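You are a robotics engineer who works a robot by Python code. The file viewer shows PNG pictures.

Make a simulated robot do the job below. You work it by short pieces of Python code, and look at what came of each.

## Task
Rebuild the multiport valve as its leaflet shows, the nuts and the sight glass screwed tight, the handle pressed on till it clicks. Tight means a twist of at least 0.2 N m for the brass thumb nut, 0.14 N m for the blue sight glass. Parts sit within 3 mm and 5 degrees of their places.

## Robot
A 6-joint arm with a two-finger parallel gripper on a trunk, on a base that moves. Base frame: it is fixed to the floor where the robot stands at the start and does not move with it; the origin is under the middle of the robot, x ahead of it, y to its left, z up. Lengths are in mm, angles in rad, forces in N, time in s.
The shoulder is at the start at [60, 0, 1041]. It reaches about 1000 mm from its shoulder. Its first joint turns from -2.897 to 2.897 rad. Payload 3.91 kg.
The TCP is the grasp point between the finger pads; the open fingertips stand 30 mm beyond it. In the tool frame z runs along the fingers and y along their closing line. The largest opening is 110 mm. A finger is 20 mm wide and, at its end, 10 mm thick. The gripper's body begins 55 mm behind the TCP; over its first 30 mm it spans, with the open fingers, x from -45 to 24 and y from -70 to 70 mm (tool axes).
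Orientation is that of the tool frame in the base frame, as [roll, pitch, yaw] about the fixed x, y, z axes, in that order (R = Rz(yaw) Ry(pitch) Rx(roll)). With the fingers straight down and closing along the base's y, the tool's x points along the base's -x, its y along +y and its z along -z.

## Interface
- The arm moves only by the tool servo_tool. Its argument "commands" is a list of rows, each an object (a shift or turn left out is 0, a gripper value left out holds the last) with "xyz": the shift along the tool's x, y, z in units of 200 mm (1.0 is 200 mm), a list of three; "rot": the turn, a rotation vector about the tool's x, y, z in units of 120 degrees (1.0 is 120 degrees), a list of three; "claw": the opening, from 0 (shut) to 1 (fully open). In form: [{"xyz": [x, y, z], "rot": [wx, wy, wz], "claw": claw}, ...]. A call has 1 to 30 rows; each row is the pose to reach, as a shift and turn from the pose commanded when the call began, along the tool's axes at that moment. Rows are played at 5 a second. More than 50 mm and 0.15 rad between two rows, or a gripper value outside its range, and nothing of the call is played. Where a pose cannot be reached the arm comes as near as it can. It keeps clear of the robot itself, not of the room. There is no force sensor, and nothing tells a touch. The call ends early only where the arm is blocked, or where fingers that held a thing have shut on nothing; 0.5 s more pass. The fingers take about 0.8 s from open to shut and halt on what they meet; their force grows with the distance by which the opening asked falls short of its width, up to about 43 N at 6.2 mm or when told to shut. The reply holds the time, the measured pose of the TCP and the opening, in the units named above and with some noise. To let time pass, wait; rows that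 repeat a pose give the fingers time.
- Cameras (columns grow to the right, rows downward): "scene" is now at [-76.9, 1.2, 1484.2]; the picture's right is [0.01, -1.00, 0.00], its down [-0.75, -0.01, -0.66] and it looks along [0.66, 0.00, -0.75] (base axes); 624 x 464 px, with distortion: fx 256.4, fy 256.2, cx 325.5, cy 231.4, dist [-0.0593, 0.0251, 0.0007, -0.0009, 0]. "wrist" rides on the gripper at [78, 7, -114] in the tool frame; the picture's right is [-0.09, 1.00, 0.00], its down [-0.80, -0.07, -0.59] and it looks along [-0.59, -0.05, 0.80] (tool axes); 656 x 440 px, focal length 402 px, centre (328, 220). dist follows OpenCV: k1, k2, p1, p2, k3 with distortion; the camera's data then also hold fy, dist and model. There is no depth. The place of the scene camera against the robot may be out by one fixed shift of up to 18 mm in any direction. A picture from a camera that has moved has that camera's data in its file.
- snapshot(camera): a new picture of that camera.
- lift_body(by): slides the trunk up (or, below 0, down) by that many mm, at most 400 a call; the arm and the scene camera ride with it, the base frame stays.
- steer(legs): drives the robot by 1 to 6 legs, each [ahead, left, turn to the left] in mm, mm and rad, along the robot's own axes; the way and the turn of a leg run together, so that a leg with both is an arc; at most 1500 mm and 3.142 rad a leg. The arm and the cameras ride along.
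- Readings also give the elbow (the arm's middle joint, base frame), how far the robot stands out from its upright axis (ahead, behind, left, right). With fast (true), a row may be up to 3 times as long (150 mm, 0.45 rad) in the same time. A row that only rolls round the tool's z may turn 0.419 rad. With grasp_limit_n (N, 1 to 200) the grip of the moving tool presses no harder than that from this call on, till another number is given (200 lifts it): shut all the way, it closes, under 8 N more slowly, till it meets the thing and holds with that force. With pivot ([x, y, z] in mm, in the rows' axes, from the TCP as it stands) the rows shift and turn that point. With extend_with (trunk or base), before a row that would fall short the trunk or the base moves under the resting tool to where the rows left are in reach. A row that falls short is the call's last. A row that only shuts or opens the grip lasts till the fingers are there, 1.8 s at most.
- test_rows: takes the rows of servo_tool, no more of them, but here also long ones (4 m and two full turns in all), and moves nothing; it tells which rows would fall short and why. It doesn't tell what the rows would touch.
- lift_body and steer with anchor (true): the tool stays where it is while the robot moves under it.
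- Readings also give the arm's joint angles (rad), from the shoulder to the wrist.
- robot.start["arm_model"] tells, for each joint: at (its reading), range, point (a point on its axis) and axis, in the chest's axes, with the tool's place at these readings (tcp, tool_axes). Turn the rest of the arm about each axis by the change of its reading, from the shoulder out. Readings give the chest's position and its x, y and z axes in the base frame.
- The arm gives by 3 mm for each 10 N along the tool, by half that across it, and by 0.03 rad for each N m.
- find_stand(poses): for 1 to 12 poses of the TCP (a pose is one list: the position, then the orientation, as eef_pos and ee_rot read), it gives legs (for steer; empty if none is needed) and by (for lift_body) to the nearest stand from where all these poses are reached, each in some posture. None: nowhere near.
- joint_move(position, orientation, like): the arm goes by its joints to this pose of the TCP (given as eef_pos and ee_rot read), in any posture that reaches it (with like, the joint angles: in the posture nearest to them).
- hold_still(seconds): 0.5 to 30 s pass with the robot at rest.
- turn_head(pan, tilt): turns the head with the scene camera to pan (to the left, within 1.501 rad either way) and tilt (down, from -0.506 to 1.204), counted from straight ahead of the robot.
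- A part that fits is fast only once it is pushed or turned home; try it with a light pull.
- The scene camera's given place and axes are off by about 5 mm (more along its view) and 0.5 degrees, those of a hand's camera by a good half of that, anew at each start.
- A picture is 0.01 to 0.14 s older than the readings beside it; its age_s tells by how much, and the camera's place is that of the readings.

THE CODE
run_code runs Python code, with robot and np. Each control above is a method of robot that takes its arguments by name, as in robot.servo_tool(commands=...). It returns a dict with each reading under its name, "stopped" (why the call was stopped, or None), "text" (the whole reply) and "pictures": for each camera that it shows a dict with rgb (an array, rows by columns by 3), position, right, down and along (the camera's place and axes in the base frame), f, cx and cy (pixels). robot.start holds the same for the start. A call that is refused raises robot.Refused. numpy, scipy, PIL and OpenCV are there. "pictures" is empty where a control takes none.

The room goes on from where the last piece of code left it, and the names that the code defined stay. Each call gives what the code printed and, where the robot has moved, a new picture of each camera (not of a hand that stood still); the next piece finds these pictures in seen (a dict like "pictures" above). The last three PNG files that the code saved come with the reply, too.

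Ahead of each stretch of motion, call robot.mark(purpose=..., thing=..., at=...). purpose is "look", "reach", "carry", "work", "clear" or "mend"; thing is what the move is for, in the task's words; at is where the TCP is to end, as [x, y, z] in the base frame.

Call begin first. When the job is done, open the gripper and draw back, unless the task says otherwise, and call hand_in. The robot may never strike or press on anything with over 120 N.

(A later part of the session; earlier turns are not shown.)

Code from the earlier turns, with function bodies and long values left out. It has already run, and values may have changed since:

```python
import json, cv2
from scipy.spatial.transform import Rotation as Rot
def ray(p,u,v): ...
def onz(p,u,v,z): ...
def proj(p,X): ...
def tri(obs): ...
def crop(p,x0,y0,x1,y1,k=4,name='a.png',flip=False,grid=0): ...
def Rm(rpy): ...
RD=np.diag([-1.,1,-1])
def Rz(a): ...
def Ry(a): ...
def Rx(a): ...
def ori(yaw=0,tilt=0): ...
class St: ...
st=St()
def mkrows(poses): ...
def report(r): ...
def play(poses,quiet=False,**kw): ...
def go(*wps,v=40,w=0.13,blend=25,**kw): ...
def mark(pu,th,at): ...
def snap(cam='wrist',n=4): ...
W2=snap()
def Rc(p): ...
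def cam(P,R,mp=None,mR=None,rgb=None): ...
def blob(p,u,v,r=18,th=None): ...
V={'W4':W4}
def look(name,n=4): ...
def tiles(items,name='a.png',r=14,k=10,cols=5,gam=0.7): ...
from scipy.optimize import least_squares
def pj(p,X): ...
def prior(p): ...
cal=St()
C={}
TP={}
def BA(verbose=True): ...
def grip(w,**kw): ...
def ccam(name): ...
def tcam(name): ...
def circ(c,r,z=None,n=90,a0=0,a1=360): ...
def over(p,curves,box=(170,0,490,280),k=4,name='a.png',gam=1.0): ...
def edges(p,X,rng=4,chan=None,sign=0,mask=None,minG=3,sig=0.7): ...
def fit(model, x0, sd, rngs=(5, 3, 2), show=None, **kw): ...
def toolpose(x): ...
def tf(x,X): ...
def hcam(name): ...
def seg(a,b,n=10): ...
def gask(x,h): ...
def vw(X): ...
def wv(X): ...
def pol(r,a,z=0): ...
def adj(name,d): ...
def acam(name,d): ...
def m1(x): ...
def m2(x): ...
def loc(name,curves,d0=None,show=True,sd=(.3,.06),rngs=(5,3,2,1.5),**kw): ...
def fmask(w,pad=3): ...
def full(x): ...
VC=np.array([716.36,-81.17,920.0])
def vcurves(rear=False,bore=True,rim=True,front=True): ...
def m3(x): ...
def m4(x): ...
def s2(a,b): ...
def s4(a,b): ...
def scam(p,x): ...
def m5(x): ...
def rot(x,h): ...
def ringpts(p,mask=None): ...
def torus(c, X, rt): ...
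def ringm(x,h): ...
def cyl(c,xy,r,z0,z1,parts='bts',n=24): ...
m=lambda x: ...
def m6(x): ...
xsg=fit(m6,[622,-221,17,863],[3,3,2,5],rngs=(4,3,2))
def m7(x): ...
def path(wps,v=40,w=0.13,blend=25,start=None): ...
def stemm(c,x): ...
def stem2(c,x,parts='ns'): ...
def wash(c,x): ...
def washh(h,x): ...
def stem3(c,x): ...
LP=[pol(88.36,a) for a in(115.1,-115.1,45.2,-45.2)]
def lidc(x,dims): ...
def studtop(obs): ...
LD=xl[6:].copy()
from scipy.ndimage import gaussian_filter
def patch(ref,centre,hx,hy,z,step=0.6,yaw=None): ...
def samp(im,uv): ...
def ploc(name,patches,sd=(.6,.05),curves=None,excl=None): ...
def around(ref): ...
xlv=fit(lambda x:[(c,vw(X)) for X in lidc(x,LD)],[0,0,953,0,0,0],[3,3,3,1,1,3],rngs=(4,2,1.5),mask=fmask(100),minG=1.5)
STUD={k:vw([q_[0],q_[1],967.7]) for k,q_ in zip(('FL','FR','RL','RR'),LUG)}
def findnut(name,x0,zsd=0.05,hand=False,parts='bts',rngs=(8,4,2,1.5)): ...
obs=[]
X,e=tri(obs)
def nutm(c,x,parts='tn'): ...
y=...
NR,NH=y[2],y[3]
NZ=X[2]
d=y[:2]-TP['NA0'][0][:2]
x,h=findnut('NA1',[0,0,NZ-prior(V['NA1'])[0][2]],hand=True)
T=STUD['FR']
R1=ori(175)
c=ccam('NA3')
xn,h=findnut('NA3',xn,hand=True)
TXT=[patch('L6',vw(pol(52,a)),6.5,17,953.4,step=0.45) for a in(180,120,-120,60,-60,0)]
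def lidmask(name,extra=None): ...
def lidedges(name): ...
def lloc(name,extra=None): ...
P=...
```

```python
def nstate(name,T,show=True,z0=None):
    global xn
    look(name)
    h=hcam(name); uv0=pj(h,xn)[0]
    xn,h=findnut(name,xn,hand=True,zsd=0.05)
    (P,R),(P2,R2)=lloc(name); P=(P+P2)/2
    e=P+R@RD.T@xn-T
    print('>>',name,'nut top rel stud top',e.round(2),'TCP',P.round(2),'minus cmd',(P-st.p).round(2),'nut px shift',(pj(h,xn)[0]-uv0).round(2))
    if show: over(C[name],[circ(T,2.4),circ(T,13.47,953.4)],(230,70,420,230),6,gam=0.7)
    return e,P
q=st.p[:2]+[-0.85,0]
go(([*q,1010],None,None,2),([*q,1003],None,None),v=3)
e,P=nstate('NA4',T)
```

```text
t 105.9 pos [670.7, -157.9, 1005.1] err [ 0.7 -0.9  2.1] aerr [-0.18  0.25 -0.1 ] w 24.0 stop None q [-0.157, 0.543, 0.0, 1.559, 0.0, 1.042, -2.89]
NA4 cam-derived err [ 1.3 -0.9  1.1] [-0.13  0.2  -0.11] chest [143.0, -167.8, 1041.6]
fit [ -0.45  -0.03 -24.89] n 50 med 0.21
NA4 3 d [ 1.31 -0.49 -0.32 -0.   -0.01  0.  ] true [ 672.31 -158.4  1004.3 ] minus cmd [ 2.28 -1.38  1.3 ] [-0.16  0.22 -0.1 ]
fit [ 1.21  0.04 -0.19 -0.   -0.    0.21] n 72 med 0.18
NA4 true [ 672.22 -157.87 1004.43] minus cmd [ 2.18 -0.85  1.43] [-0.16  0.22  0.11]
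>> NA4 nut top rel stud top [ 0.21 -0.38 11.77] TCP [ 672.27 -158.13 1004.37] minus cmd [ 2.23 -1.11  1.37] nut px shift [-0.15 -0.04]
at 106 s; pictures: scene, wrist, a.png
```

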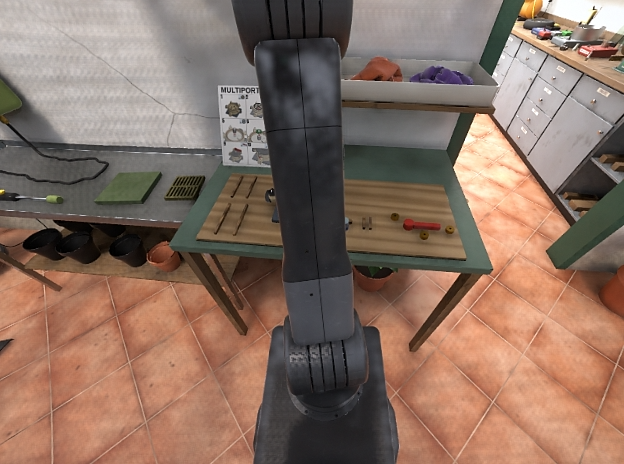

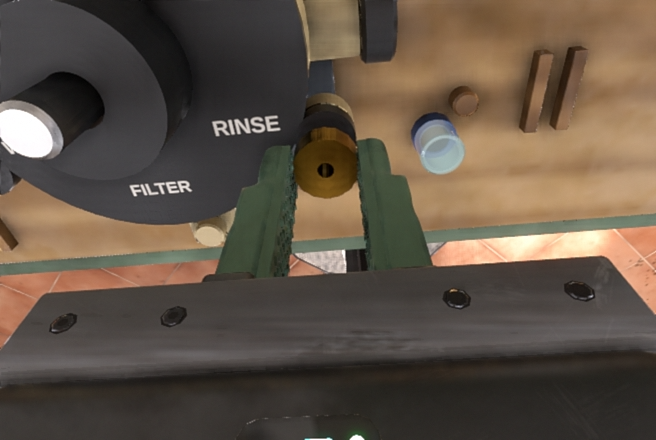

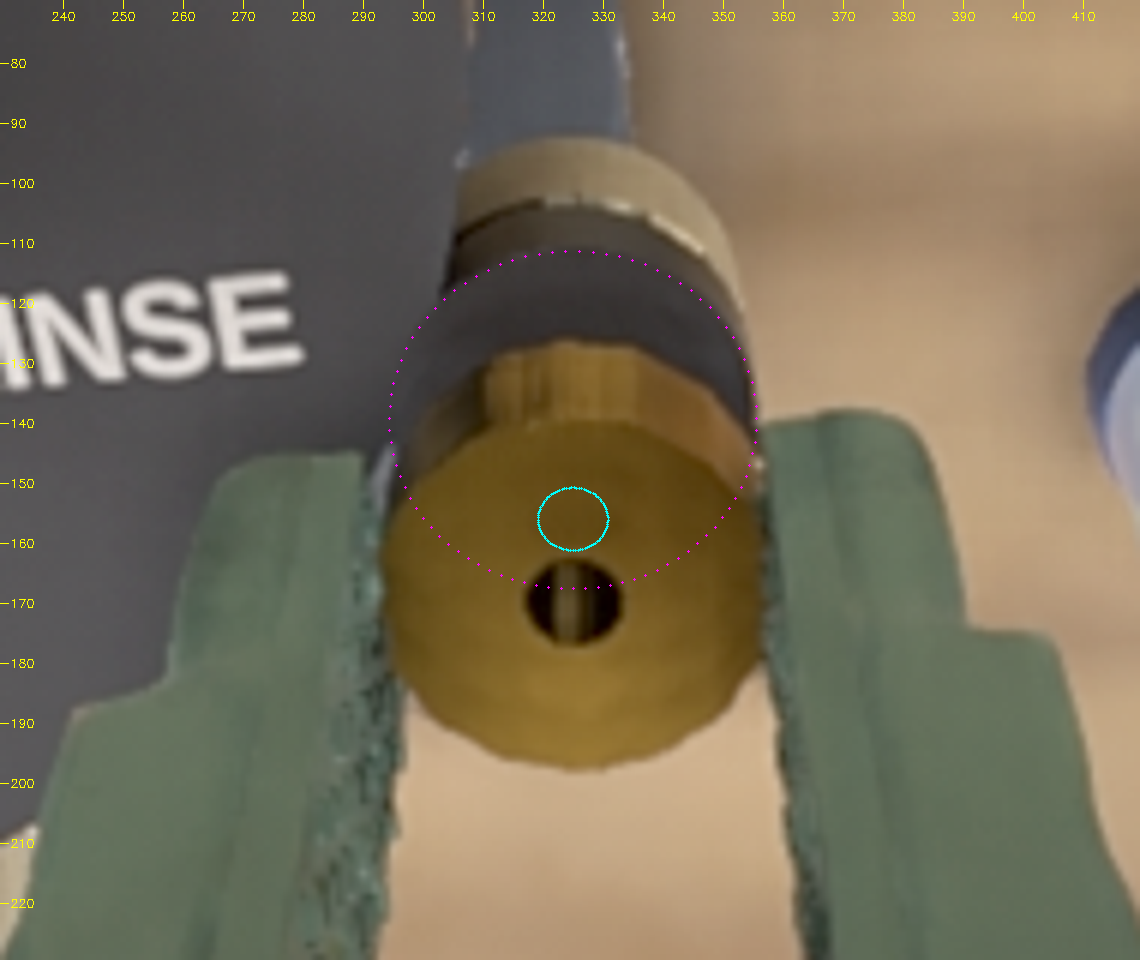

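```python
q=st.p[:2]+[-0.15,0.25]
go(([*q,996],None,None),v=3)
e,P=nstate('NA5',T)
```

```text
t 106.7 pos [672.8, -157.1, 999.1] err [ 2.9 -0.3  3.1] aerr [-0.15  0.01 -0.1 ] w 24.1 stop None q [-0.157, 0.552, 0.0, 1.564, 0.002, 1.026, -2.892]
NA5 cam-derived err [ 1.4 -0.3  4.5] [ 0.07  0.11 -0.12] chest [142.0, -169.0, 1042.1]
fit [ -0.56  -0.02 -24.89] n 52 med 0.25
NA5 3 d [ 0.27 -0.83 -0.89 -0.   -0.   -0.  ] true [ 672.32 -157.93  998.89] minus cmd [ 2.44 -1.16  2.89] [-0.04  0.06 -0.11]
fit [ 0.36 -0.27 -0.56 -0.    0.    0.24] n 66 med 0.21
NA5 true [ 672.41 -157.37  999.22] minus cmd [ 2.53 -0.6   3.22] [-0.04  0.06  0.13]
>> NA5 nut top rel stud top [0.48 0.13 6.46] TCP [ 672.37 -157.65  999.05] minus cmd [ 2.48 -0.88  3.05] nut px shift [-0.   -0.23]
at 107 s; pictures: scene, wrist, a.png
```

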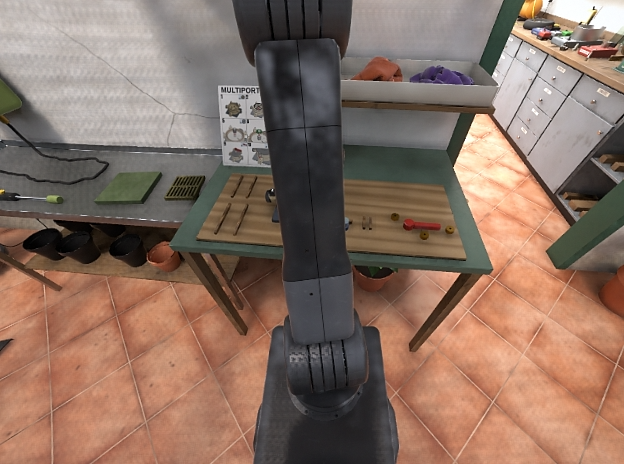

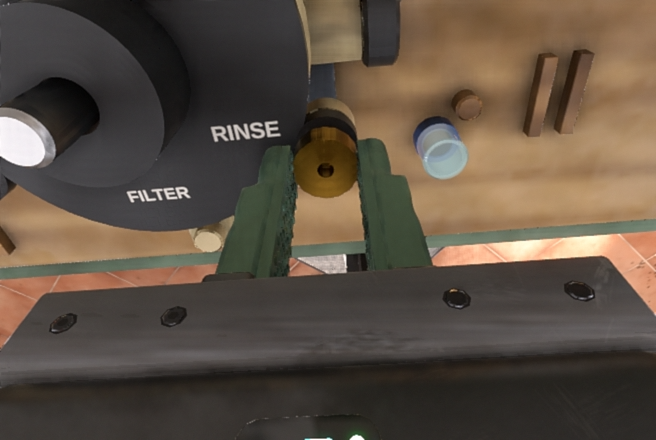

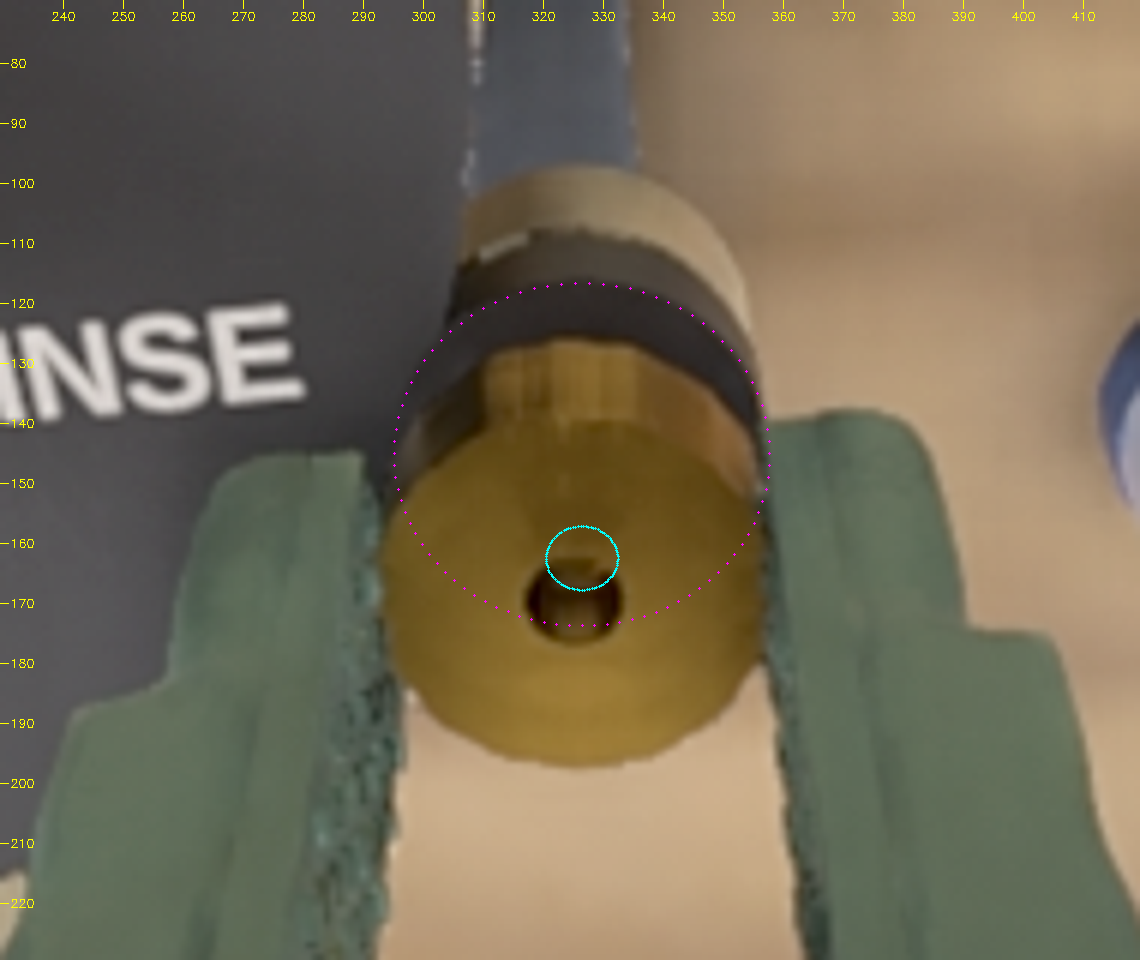

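```python
def rollrows(deg,step=0.40,R0=None,P=None):
    R0=st.R if R0 is None else R0; P=st.p if P is None else P
    n=int(np.ceil(abs(np.radians(deg))/step+1)); w=np.ones(n)
    if n>=3: w[0]=w[-1]=.5
    return [(np.array(P),Rz(-a)@R0,None) for a in np.cumsum(w)/w.sum()*deg]   # deg>0: clockwise from above
def mkrows(poses):
    rows=[];prev=np.zeros(3)
    for P,R,c in poses:
        rv=Rot.from_matrix(st.R.T@R).as_rotvec(); n=np.linalg.norm(rv)
        if n>1e-6:
            alt=rv*(n-2*np.pi)/n
            if np.linalg.norm(alt-prev)<np.linalg.norm(rv-prev): rv=alt
        prev=rv
        r={'xyz':[round(float(a),7) for a in st.R.T@(np.array(P)-st.p)/200],'rot':[round(float(a),7) for a in rv/np.radians(120)]}
        if c is not None: r['claw']=float(c)
        rows.append(r)
    return rows
print(robot.test_rows(commands=mkrows(rollrows(330)))['text'])
mark('work','brass thumb nut',[T[0],T[1],995])
P1=st.p+[0,0,-1]
play([(P1,st.R,None)]+rollrows(180,P=P1),grasp_limit_n=22)
e,P=nstate('NA6',T)
```

```text
every row is in reach
t 109.1 pos [672.7, -157.3, 997.8] err [ 2.8 -0.5  2.8] aerr [-0.17 -0.27  0.44] w 24.1 stop None q [-0.161, 0.552, 0.0, 1.566, -0.005, 1.019, 0.246]
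NA6 cam-derived err [ 3.4 -0.8  3.6] [-0.16 -0.24  0.3 ] chest [143.3, -169.0, 1041.3]
fit [ -0.27  -0.03 -24.89] n 52 med 0.2
NA6 3 d [-0.54 -0.44 -0.07 -0.04 -0.    0.12] true [ 672.43 -157.89  998.11] minus cmd [ 2.54 -1.12  3.11] [-0.21 -0.26  0.49]
fit [-0.35  0.21  0.   -0.    0.    0.  ] n 63 med 0.23
NA6 true [ 672.63 -157.24  998.18] minus cmd [ 2.74 -0.47  3.18] [-0.17 -0.25  0.37]
>> NA6 nut top rel stud top [-0.05  0.17  5.55] TCP [ 672.53 -157.57  998.14] minus cmd [ 2.64 -0.8   3.14] nut px shift [0.05 0.64]
at 109 s; pictures: scene, wrist, a.png
```

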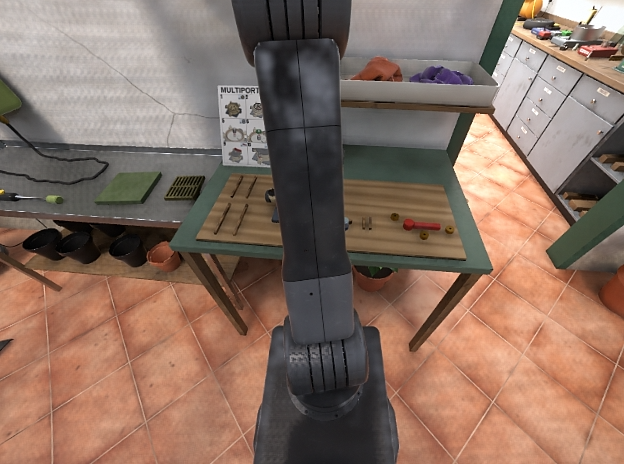

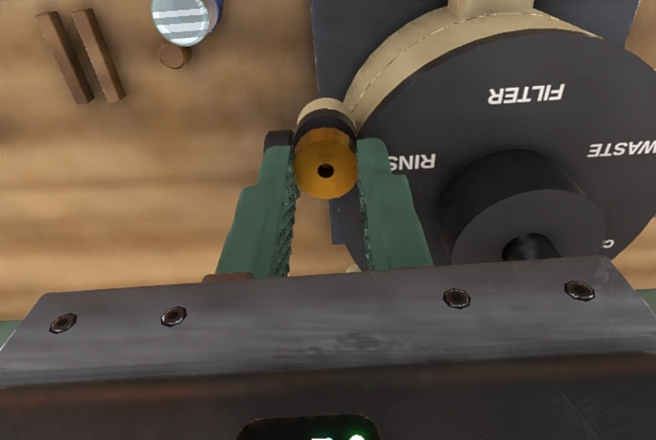

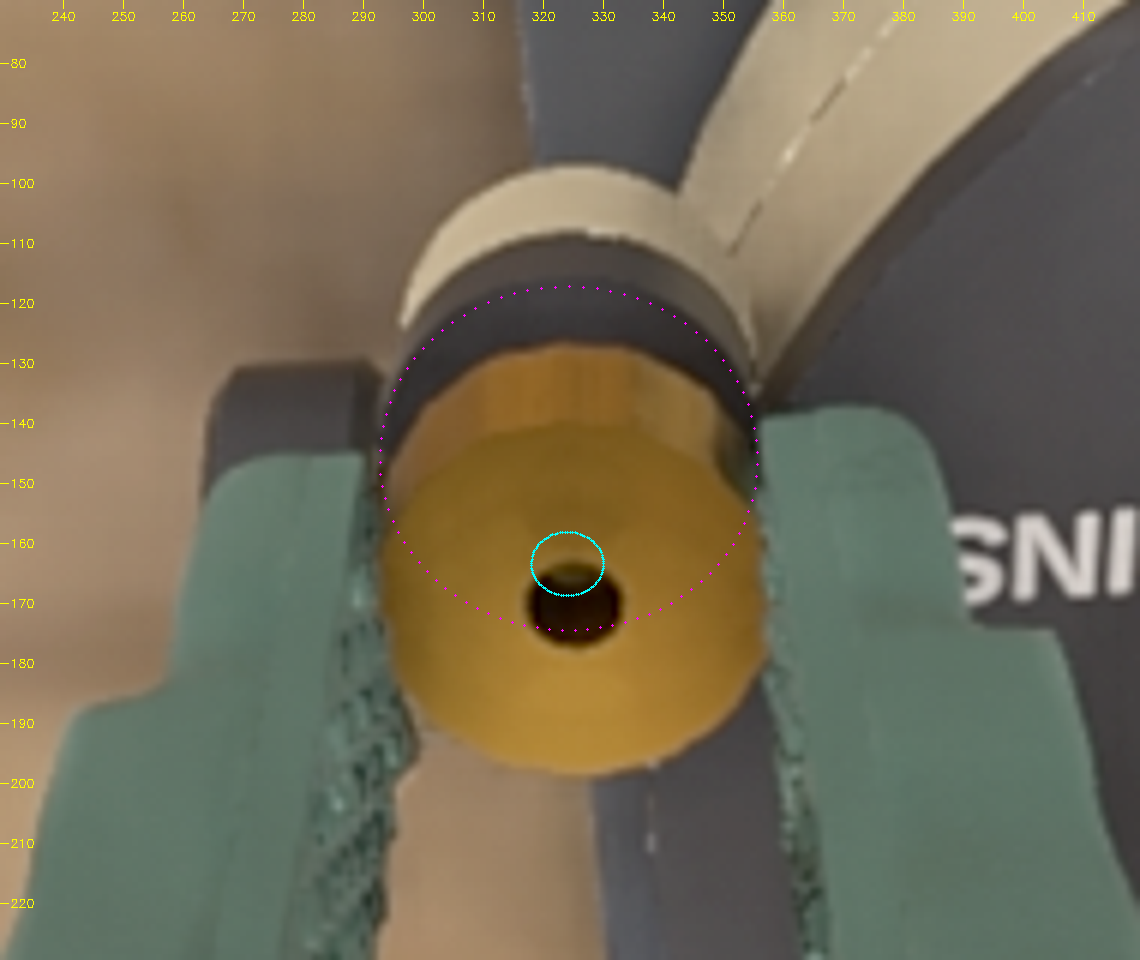

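```python
def phase(name,x,ks=(16,),z=None):
    h=hcam(name); a=np.linspace(0,360,241)[:-1]; out=[]
    X=np.array([[x[0],x[1],x[2]]])+np.array([pol(NR,t) for t in a])
    E,n,ok=edges(h,X,2.5,mask=fmask(V[name]['w'],2),sig=0.6,minG=1.5)
    Q=np.array([onz(h,*u,x[2]) for u in E[ok]])-x[:3]; r=np.hypot(Q[:,0],Q[:,1]); t=np.arctan2(Q[:,1],Q[:,0])
    for k in ks:
        A=np.c_[np.ones_like(t),np.cos(t),np.sin(t),np.cos(2*t),np.sin(2*t),np.cos(3*t),np.sin(3*t),np.cos(k*t),np.sin(k*t)]
        so=least_squares(lambda b:A@b-r,np.r_[NR,np.zeros(8)],loss='cauchy',f_scale=0.1); b=so.x
        out.append((k,round(float(np.hypot(b[-2],b[-1])),3),round(float(np.degrees(np.arctan2(b[-1],b[-2]))/k),1)))
    return out
print(phase('NA1',np.array([.25,.24,-23.49]),ks=(10,12,14,16,18,20,24)))
P1=st.p+[0,0,-0.6]
play([(P1,st.R,None)]+rollrows(150,P=P1))
e,P=nstate('NA7',T)
for n in('NA2','NA3','NA5','NA6','NA7'): print(n,phase(n,xn,ks=(12,14,16)))
```

```text
[(10, 0.011, 13.3), (12, 0.016, 2.1), (14, 0.039, -9.6), (16, 0.096, -3.8), (18, 0.021, 8.9), (20, 0.02, -0.8), (24, 0.014, -6.4)]
t 111.2 pos [671.5, -158.3, 997.7] err [ 1.6 -1.5  3.3] aerr [-0.14 -0.32  0.21] w 24.1 stop None q [-0.159, 0.552, 0.0, 1.569, -0.005, 1.016, 2.868]
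NA7 cam-derived err [ 2.  -0.8  3.3] [-0.15 -0.34  0.15] chest [142.9, -168.9, 1041.3]
fit [ -0.09  -0.01 -24.89] n 49 med 0.2
NA7 2 d [ 0.1  -0.35 -0.21  0.02  0.01  0.06] true [ 671.8  -158.29  997.51] minus cmd [ 1.92 -1.52  3.11] [-0.13 -0.32  0.24]
fit [-0.64  0.53 -0.03 -0.    0.    0.  ] n 57 med 0.1
NA7 true [ 671.06 -157.42  997.69] minus cmd [ 1.17 -0.65  3.29] [-0.15 -0.33  0.18]
>> NA7 nut top rel stud top [-0.78 -0.03  5.01] TCP [ 671.43 -157.85  997.6 ] minus cmd [ 1.54 -1.09  3.2 ] nut px shift [0.08 0.41]
NA2 [(12, 0.042, 11.1), (14, 0.061, -4.1), (16, 0.075, -2.2)]
NA3 [(12, 0.049, 12.7), (14, 0.11, -4.2), (16, 0.103, -1.8)]
NA5 [(12, 0.057, 14.6), (14, 0.063, -4.7), (16, 0.061, -0.6)]
NA6 [(12, 0.044, 10.7), (14, 0.083, -3.6), (16, 0.103, -2.0)]
NA7 [(12, 0.038, 12.6), (14, 0.053, -2.7), (16, 0.092, -2.0)]
at 111 s; pictures: scene, wrist, a.png
```

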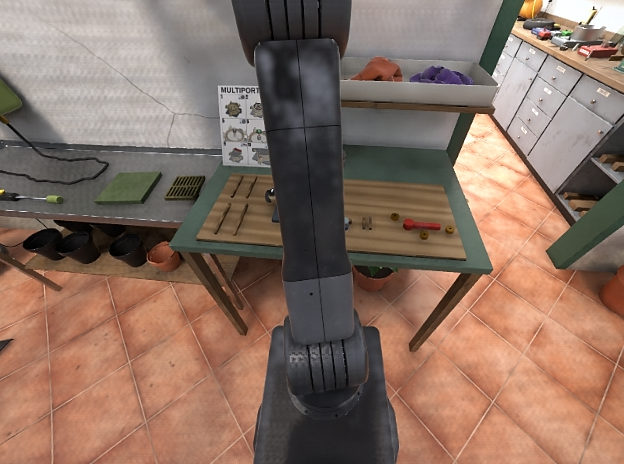

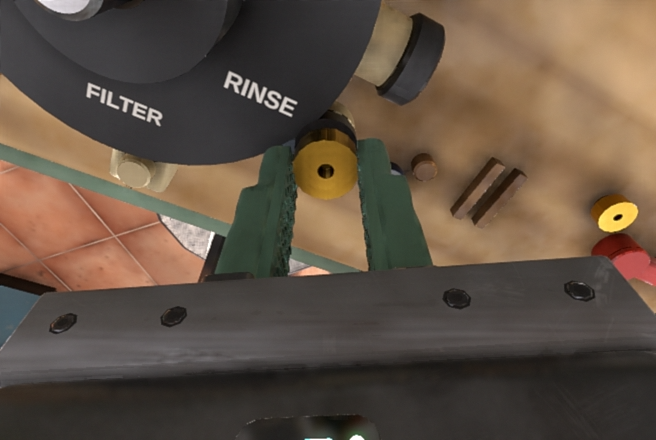

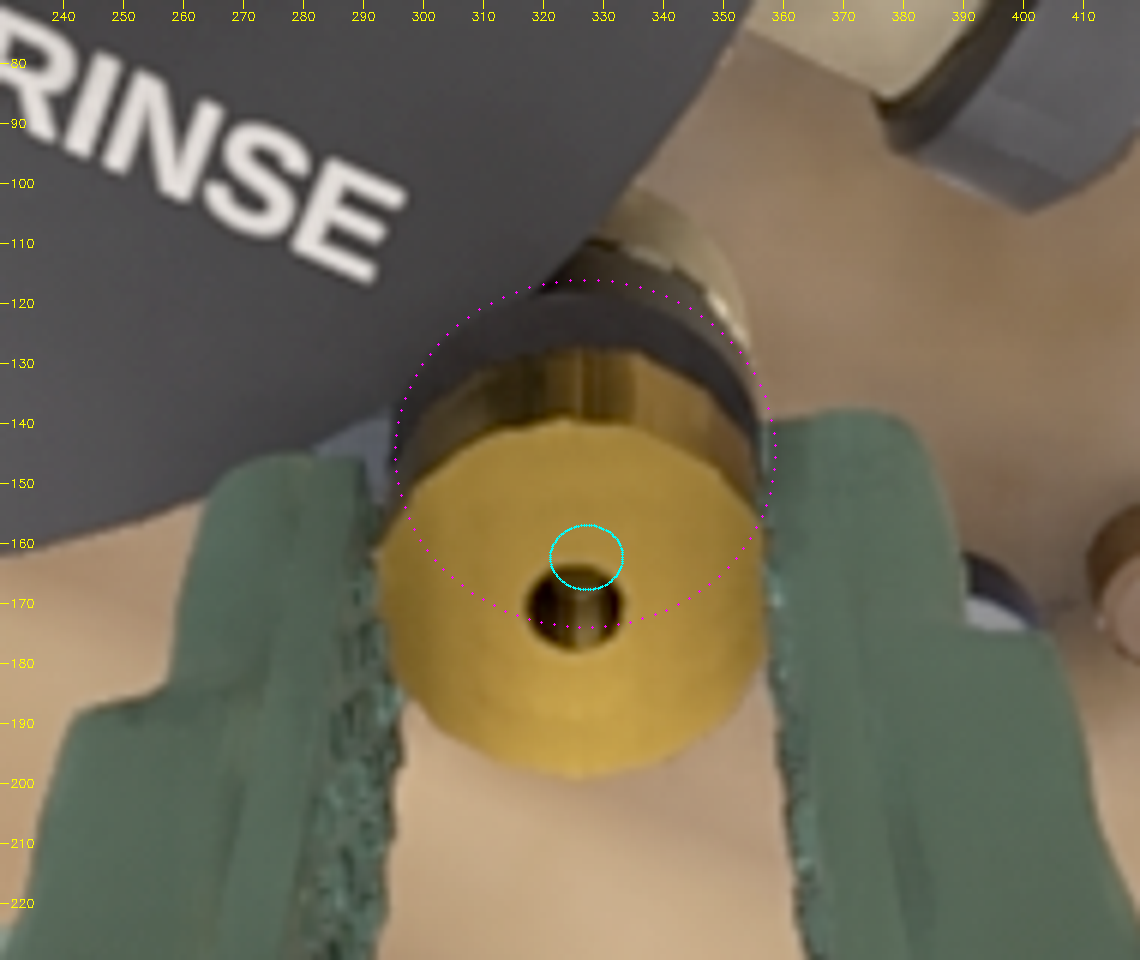

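```python
def regrip(deg,z,op=36,dxy=(0,0),**kw):
    P1=np.array([st.p[0]+dxy[0],st.p[1]+dxy[1],z]); rr=rollrows(-deg,P=P1)
    return play([(st.p,st.R,op/110)]+([(P1,st.R,None)] if np.linalg.norm(P1-st.p)>0.05 else [])+rr+[(P1,rr[-1][1],0.0)],**kw)
def nz(name,T,show=True):
    # nut on its stud: height from where its hole shows on the stud's axis
    look(name); (P,R),(P2,R2)=lloc(name); P=(P+P2)/2; c=cam(P,R,cal.mp,cal.mR,V[name]['rgb']); C[name]=c
    Xh=RD@R.T@(T+[0,0,nz.h]-P); x,h=findnut(name,Xh,hand=True); o,d=ray(c,*pj(h,x)[0])
    s_=((T[:2]-o[:2])@d[:2])/(d[:2]@d[:2]); X=o+s_*d; nz.h=X[2]-T[2]
    ye=np.degrees(Rot.from_matrix(prior(V[name])[1]@st.R.T).as_rotvec())[2]
    print('>>',name,'top rel stud',(X-T).round(2),'TCP-stud',(P-T).round(2),'minus cmd',(P-st.p).round(2),'yaw lag',ye.round(2),'phase',phase(name,x),'w',V[name]['w'])
    if show: over(c,[circ(T,2.4),circ(T,13.47,953.4)],(250,90,400,220),6,show if isinstance(show,str) else 'a.png',gam=0.7)
    return X,P
nz.h=5.0
regrip(330,991.5,grasp_limit_n=22)
nz('NA8',T,'b.png')
P1=st.p+[0,0,-1.2]
play([(P1,st.R,None)]+rollrows(330,P=P1))
nz('NA9',T)
```

```text
t 116.9 pos [671.5, -157.1, 992.5] err [ 1.6 -0.3  1. ] aerr [-0.21 -0.1   0.19] w 24.5 stop None q [-0.161, 0.56, 0.0, 1.573, -0.005, 1.007, -2.89]
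NA8 cam-derived err [ 1.7 -0.2  1.5] [-0.24 -0.05  0.15] chest [143.1, -168.8, 1041.3]
NA8 3 d [ 1.09 -0.9  -0.69 -0.   -0.   -0.01] true [ 672.62 -157.94  992.05] minus cmd [ 2.73 -1.18  0.55] [-0.23 -0.07  0.16]
fit [ 0.27 -0.03 -1.01  0.   -0.   -0.  ] n 44 med 0.13
NA8 true [ 671.8  -157.08  991.73] minus cmd [ 1.91 -0.31  0.23] [-0.23 -0.07  0.17]
fit [ -0.2    0.02 -19.2 ] n 49 med 0.21
>> NA8 top rel stud [0.04 0.2  5.05] TCP-stud [-0.21  0.32 24.19] minus cmd [ 2.32 -0.74  0.39] yaw lag 0.17 phase [(16, 0.073, 5.3)] w 24.5
t 120.7 pos [672.2, -157.7, 991.6] err [ 2.3 -0.9  1.3] aerr [-0.44  0.17  0.44] w 24.3 stop None q [-0.159, 0.564, 0.0, 1.571, -0.005, 1.009, 2.866]
NA9 cam-derived err [ 2.6 -1.7  2.9] [-0.4   0.22  0.39] chest [142.9, -168.8, 1041.4]
NA9 2 d [-0.15 -0.17 -0.61  0.01  0.01  0.06] true [ 672.2  -158.27  991.78] minus cmd [ 2.31 -1.5   1.48] [-0.41  0.2   0.48]
fit [-0.65  0.81 -0.2  -0.    0.    0.  ] n 48 med 0.11
NA9 true [ 671.7  -157.29  992.19] minus cmd [ 1.81 -0.52  1.89] [-0.42  0.2   0.42]
fit [ -0.41  -0.01 -19.24] n 48 med 0.21
>> NA9 top rel stud [-0.05  0.14  5.26] TCP-stud [-0.47  0.05 24.29] minus cmd [ 2.06 -1.01  1.69] yaw lag 0.42 phase [(16, 0.085, -10.5)] w 24.3
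at 121 s; pictures: scene, wrist, b.png, a.png
```

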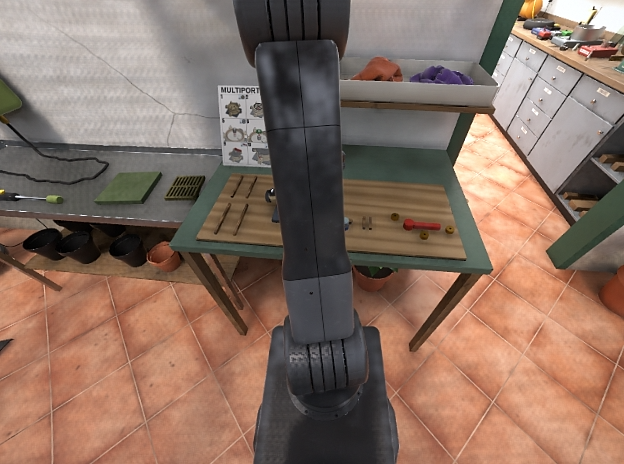

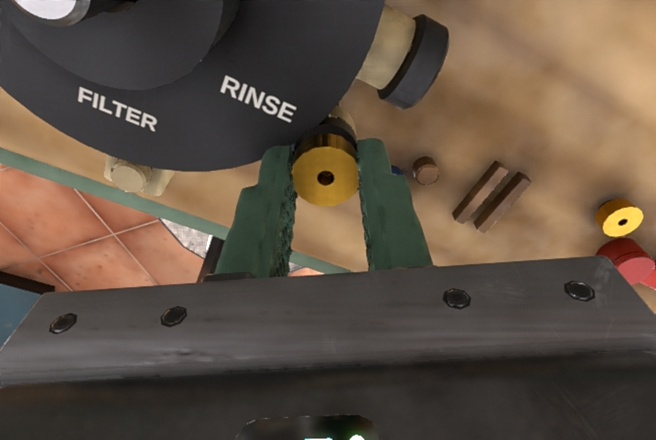

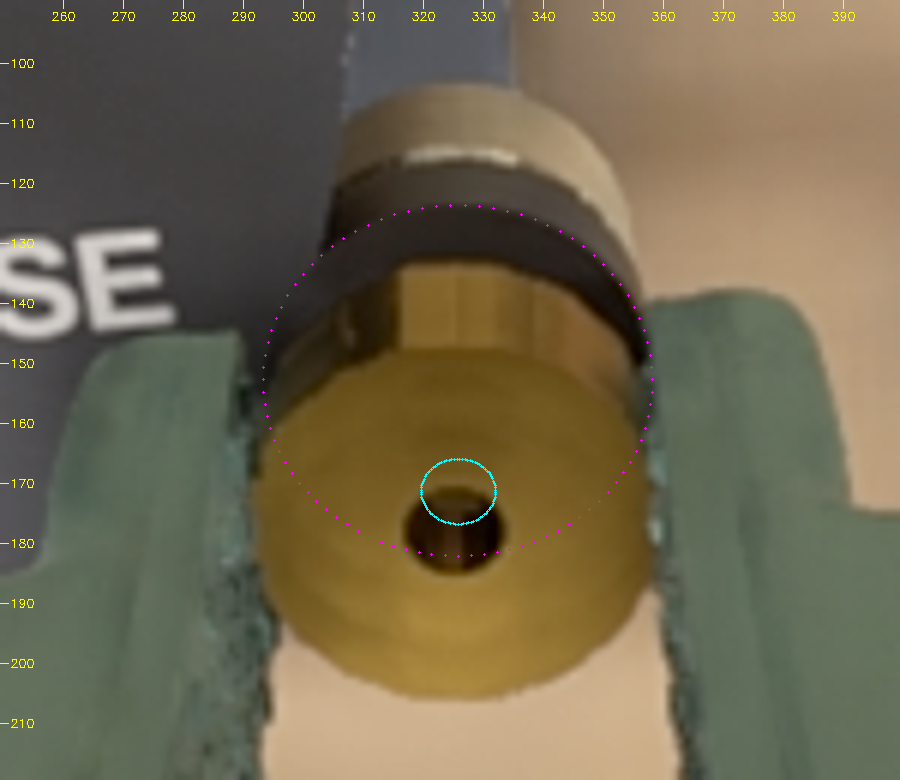

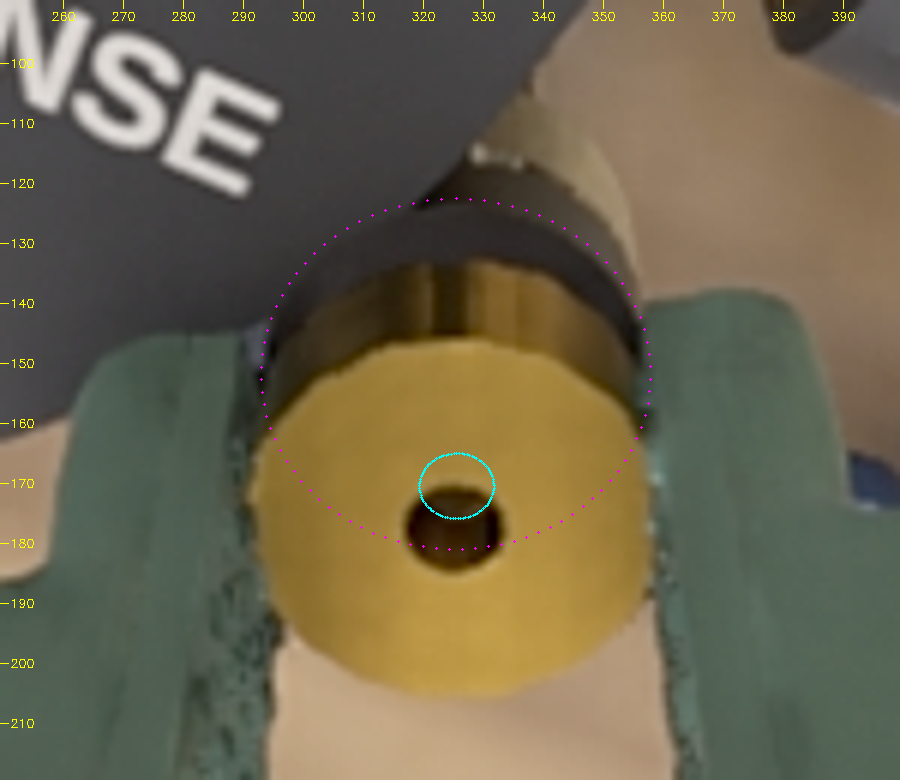

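```python
play([(st.p+[0,0,3],st.R,None),(st.p+[0,0,6],st.R,None)])
nz('NA10',T)
```

```text
t 121.2 pos [672.2, -157.7, 991.6] err [ 2.3 -0.9 -4.7] aerr [-0.44  0.17  0.44] w 24.3 stop None q [-0.161, 0.559, 0.0, 1.576, -0.007, 1.009, 2.866]
NA10 cam-derived err [ 2.5 -1.7 -3.1] [-0.42  0.23  0.42] chest [143.6, -168.2, 1040.1]
NA10 2 d [ 0.53 -0.13 -0.72 -0.01 -0.   -0.01] true [ 672.83 -158.21  991.67] minus cmd [ 2.94 -1.44 -4.63] [-0.44  0.2   0.42]
fit [ 0.27  0.16 -0.46 -0.   -0.   -0.  ] n 51 med 0.12
NA10 true [ 672.57 -157.91  991.94] minus cmd [ 2.69 -1.15 -4.36] [-0.43  0.2   0.43]
fit [ -0.61   0.05 -18.85] n 48 med 0.2
>> NA10 top rel stud [ 0.15 -0.39  4.12] TCP-stud [ 0.28 -0.23 24.11] minus cmd [ 2.81 -1.29 -4.49] yaw lag 0.43 phase [(16, 0.09, -10.7)] w 24.3
at 121 s; pictures: scene, wrist, a.png
```

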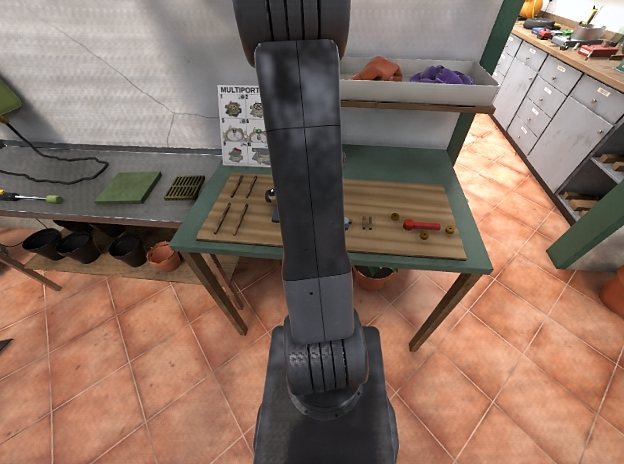

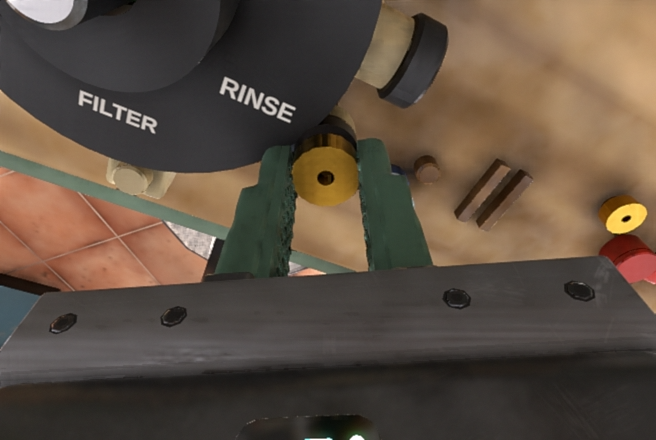

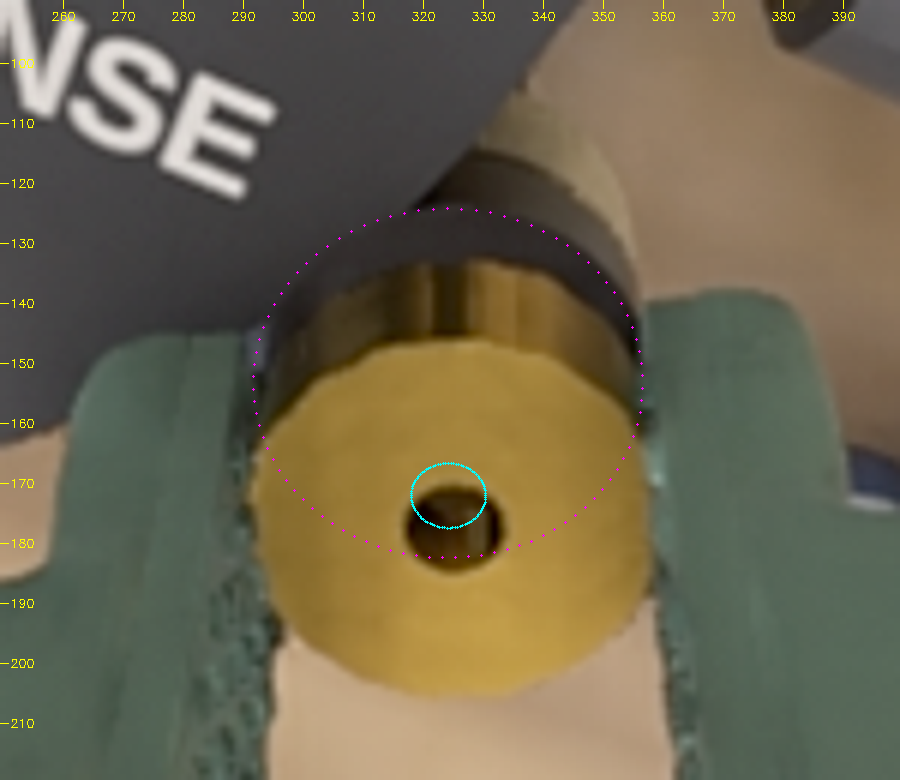

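```python
def pegm(x): return sum([cyl(C[w],x,x[2],x[3],x[4],pt) for w,pt in(('NA3','bt'),('NA5','bt'),('A0','bt'),('P0','bt'),('NA7','bt'),('NA9','bt'),('W4','t'))],[])
xpeg=fit(pegm,[643.2,-240.3,8,861,874],[3,3,2,5,5],rngs=(3,2,1.5),minG=1.5)
def sgm(x): return sum([cyl(C[w],x,x[2],x[3],x[4],pt) for w,pt in(('NA3','bt'),('NA5','bt'),('A0','bt'),('P0','b'),('NA0','b'),('NA1','b'),('NA6','t'),('W1','bt'),('O4','t'))],[])
xsg=fit(sgm,[622,-221,14,861,894],[3,3,2,5,5],rngs=(4,3,2,1.5),minG=1.5)
over(C['NA3'],[m[1] for m in cyl(C['NA3'],xpeg,*xpeg[2:])+cyl(C['NA3'],xsg,*xsg[2:])],(390,30,600,180),6)
crop(W2,118,103,160,135,24,'b.png',True)
S6=snap('scene'); crop(S6,380,200,470,250,14,'c.png')
```

```text
fit [ 643.48 -240.93    7.92  862.61  873.86] n 249 med 0.4
Traceback (most recent call last):
  File "code63", line 4, in <module>
    xsg=fit(sgm,[622,-221,14,861,894],[3,3,2,5,5],rngs=(4,3,2,1.5),minG=1.5)
  File "code17", line 17, in fit
    Es=[edges(m[0],m[1],rg,**{**kw,**(m[2] if len(m)>2 else {})}) for m in model(x)]
                                                                           ~~~~~^^^
  File "code63", line 3, in sgm
    def sgm(x): return sum([cyl(C[w],x,x[2],x[3],x[4],pt) for w,pt in(('NA3','bt'),('NA5','bt'),('A0','bt'),('P0','b'),('NA0','b'),('NA1','b'),('NA6','t'),('W1','bt'),('O4','t'))],[])
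                                ~^^^
KeyError: 'NA1'
at 121 s; pictures: none, as the robot has not moved
```

```python
ccam('NA1')
xsg=fit(sgm,[622,-221,14,861,894],[3,3,2,5,5],rngs=(4,3,2,1.5),minG=1.5)
over(C['NA3'],[m[1] for m in cyl(C['NA3'],xpeg,*xpeg[2:])+cyl(C['NA3'],xsg,*xsg[2:])],(390,30,600,180),6)
crop(W2,118,103,160,135,24,'b.png',True)
S6=snap('scene'); crop(S6,380,200,470,250,14,'c.png')
```

```text
fit [ 622.65 -221.87   13.71  861.26  894.  ] n 255 med 0.39
at 121 s; pictures: a.png, b.png, c.png
```

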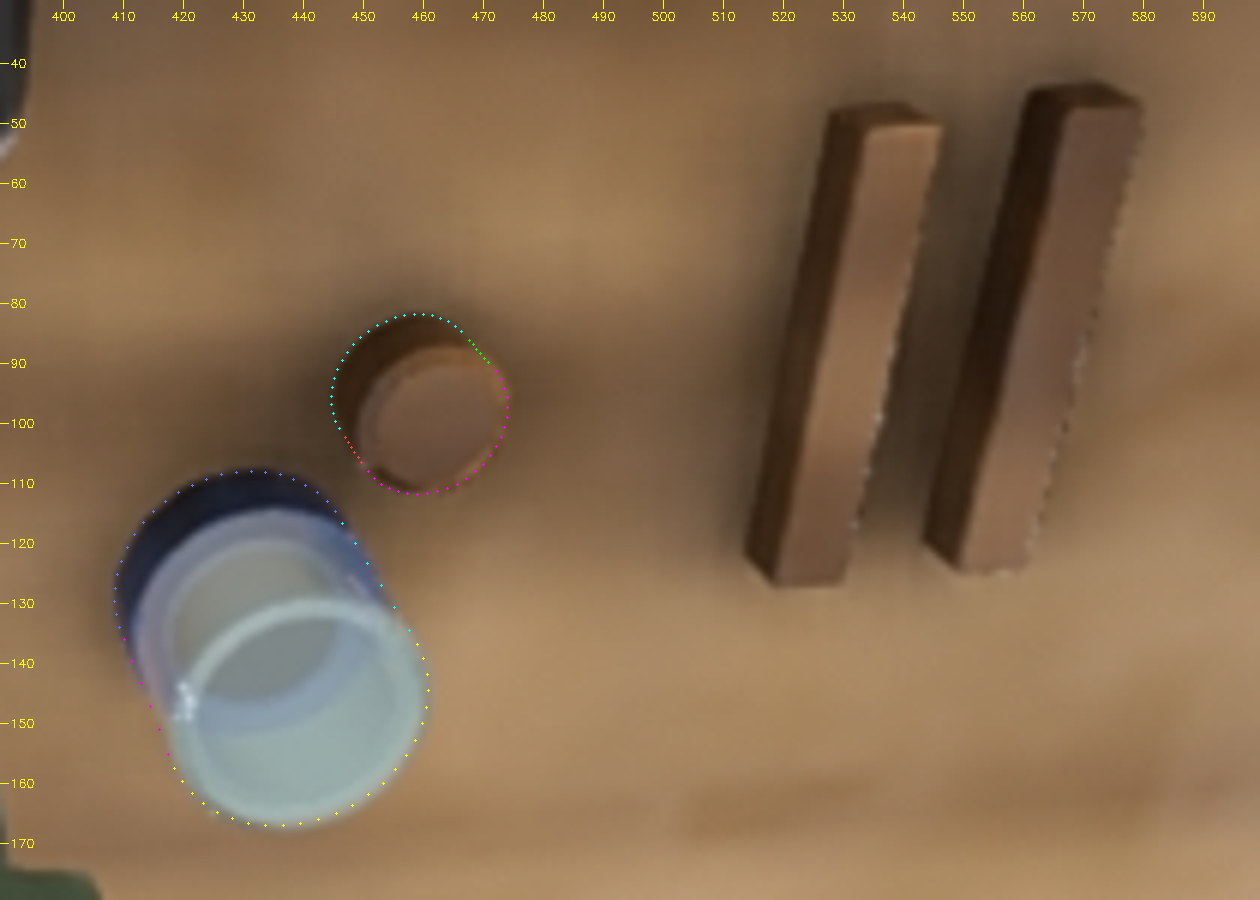

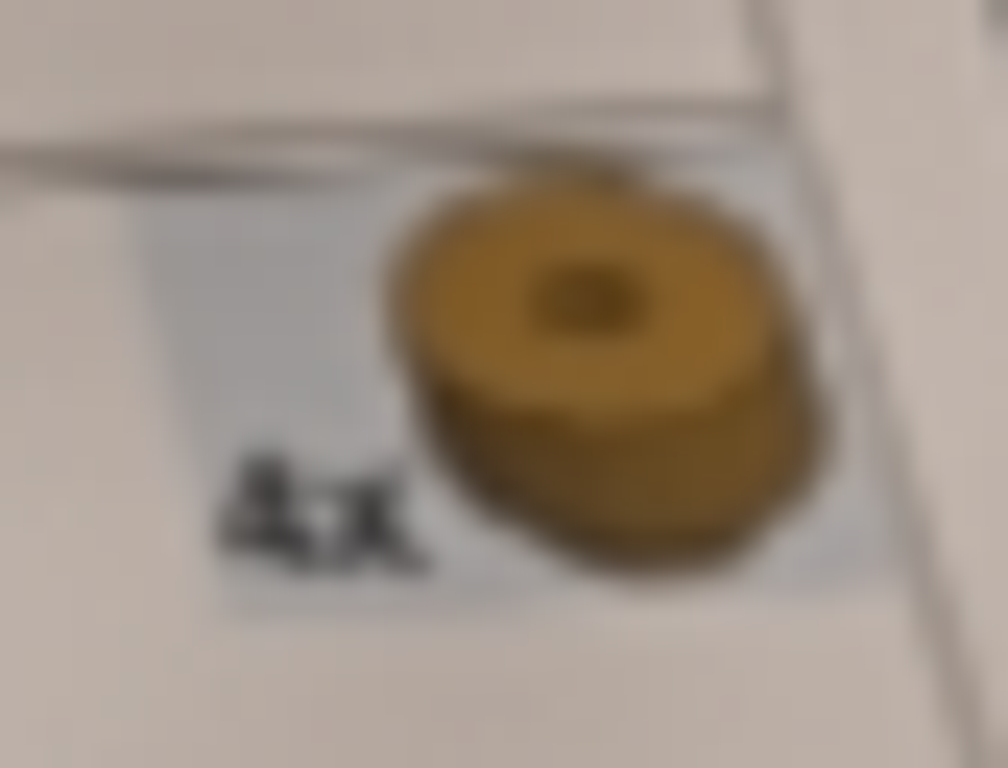

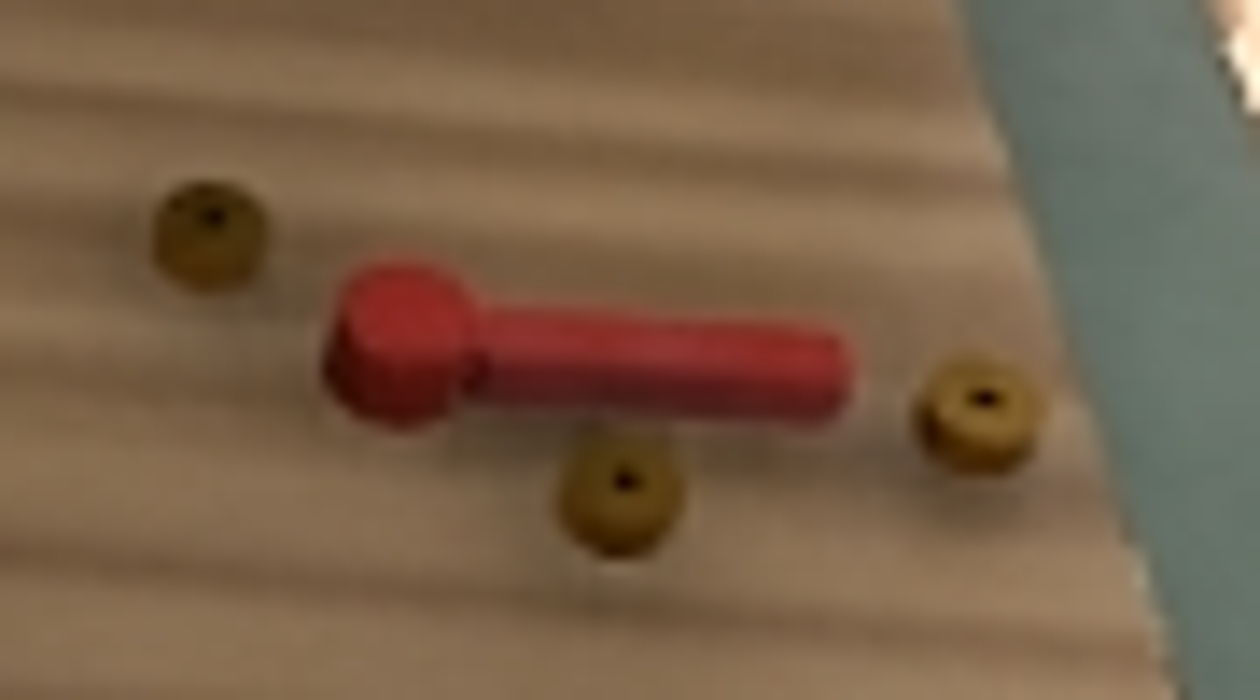

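```python
def statics(ref,skip=()):
    m=lidmask(ref); L=[patch(ref,vw(pol(52,a)),6.5,17,953.4,step=0.45) for a in(180,120,-120,60,-60,0)]
    L+=[patch(ref,xpeg,10,10,872),patch(ref,[612,-292],7,18,870),patch(ref,[663,-297],7,18,870),patch(ref,xsg,15,15,890)]
    L+=[patch(ref,q_,12,9,870) for q_ in([765,118],[880,108],[722,108],[768,174],[590,119],[595,181],[727,170])]
    out=[]
    for r_,X,uv in L:
        if len(X)==0: continue
        ok=m(uv[:,0],uv[:,1]); 
        if X[0,2]<900:
            # hidden by the valve?
            o=C[ref]['position']; Y=o+(X-o)*((950-o[2])/(X[:,2]-o[2]))[:,None]; ok&=np.hypot(*(Y-VC)[:,:2].T)>84
        ok&=(X-C[ref]['position'])@C[ref]['along']>30
        if ok.sum()>150: out.append((r_,X[ok],uv[ok]))
    return out
_lidmask=lidmask
def lidmask(name,extra=None):
    keep=(C.get(name),TP.get(name)); m=_lidmask(name,extra)
    if keep[0] is not None: C[name],TP[name]=keep
    return m
def tcp_of(c):
    R=Rc(c)@cal.mR.T; return c['position']-R@cal.mp
def nutrel(a,b,xa):
    # shift of the nut in the hand between two views, from its picture
    ha,hb=hcam(a),hcam(b); g=np.mgrid[-15:15:.3,-10:10:.3].reshape(2,-1).T; g=g[np.hypot(*g.T)<14.3]; X=np.c_[g,np.zeros(len(g))]+xa
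    ia=gaussian_filter(V[a]['rgb'].astype(float),(.8,.8,0)); ib=gaussian_filter(V[b]['rgb'].astype(float),(.8,.8,0)); A=samp(ia,pj(ha,X)); A-=A.mean(0)
    def f(d):
        B=samp(ib,pj(hb,X+d)); B-=B.mean(0); B*=np.linalg.norm(A,axis=0)/np.linalg.norm(B,axis=0); return (A-B).ravel()
    return least_squares(f,[0,0,prior(V[a])[0][2]-prior(V[b])[0][2]-.7],diff_step=None,jac='3-point',loss='soft_l1',f_scale=5).x
for a,b in(('NA4','NA5'),('NA5','NA8'),('NA7','NA9'),('NA9','NA10')):
    Pa=tcp_of(C[a]); Pb,_=ploc(b,statics(a),excl=lidmask(b),sd=(3,.15))
    d=nutrel(a,b,np.array([-.3,0,-24.9 if a!='NA9' else -19.3])); print('==',a,b,(Pb-Pa).round(2),d.round(2),'nut dz',(Pb[2]-Pa[2]+d[2]).round(2))
```

```text
NA5 7 d [ 0.41 -0.44 -0.34 -0.03  0.01  0.2 ] true [ 672.46 -157.55  999.44] minus cmd [ 2.58 -0.78  3.44] [-0.07  0.06  0.09]
== NA4 NA5 [ 0.24  0.32 -4.99] [-0.68  0.09  1.05] nut dz -3.94
NA8 7 d [ 1.05 -0.36 -0.05 -0.17 -0.15  0.16] true [ 672.57 -157.4   992.69] minus cmd [ 2.69 -0.64  1.19] [-0.4  -0.22  0.33]
== NA5 NA8 [ 0.11  0.14 -6.75] [0.3  0.07 5.85] nut dz -0.89
NA9 5 d [-1.25  0.69 -1.06  0.16 -0.11 -0.07] true [ 671.1  -157.4   991.33] minus cmd [ 1.22 -0.64  1.03] [-0.26  0.09  0.34]
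== NA7 NA9 [ 0.05  0.01 -6.36] [0.12 0.01 5.  ] nut dz -1.36
NA10 5 d [-1.06  0.83 -1.3   0.08  0.08 -0.67] true [ 671.24 -157.24  991.1 ] minus cmd [ 1.35 -0.48 -5.2 ] [-0.35  0.28 -0.24]
== NA9 NA10 [ 0.14  0.16 -0.23] [ 0.21 -0.03 -0.39] nut dz -0.62
at 121 s; pictures: none, as the robot has not moved
```

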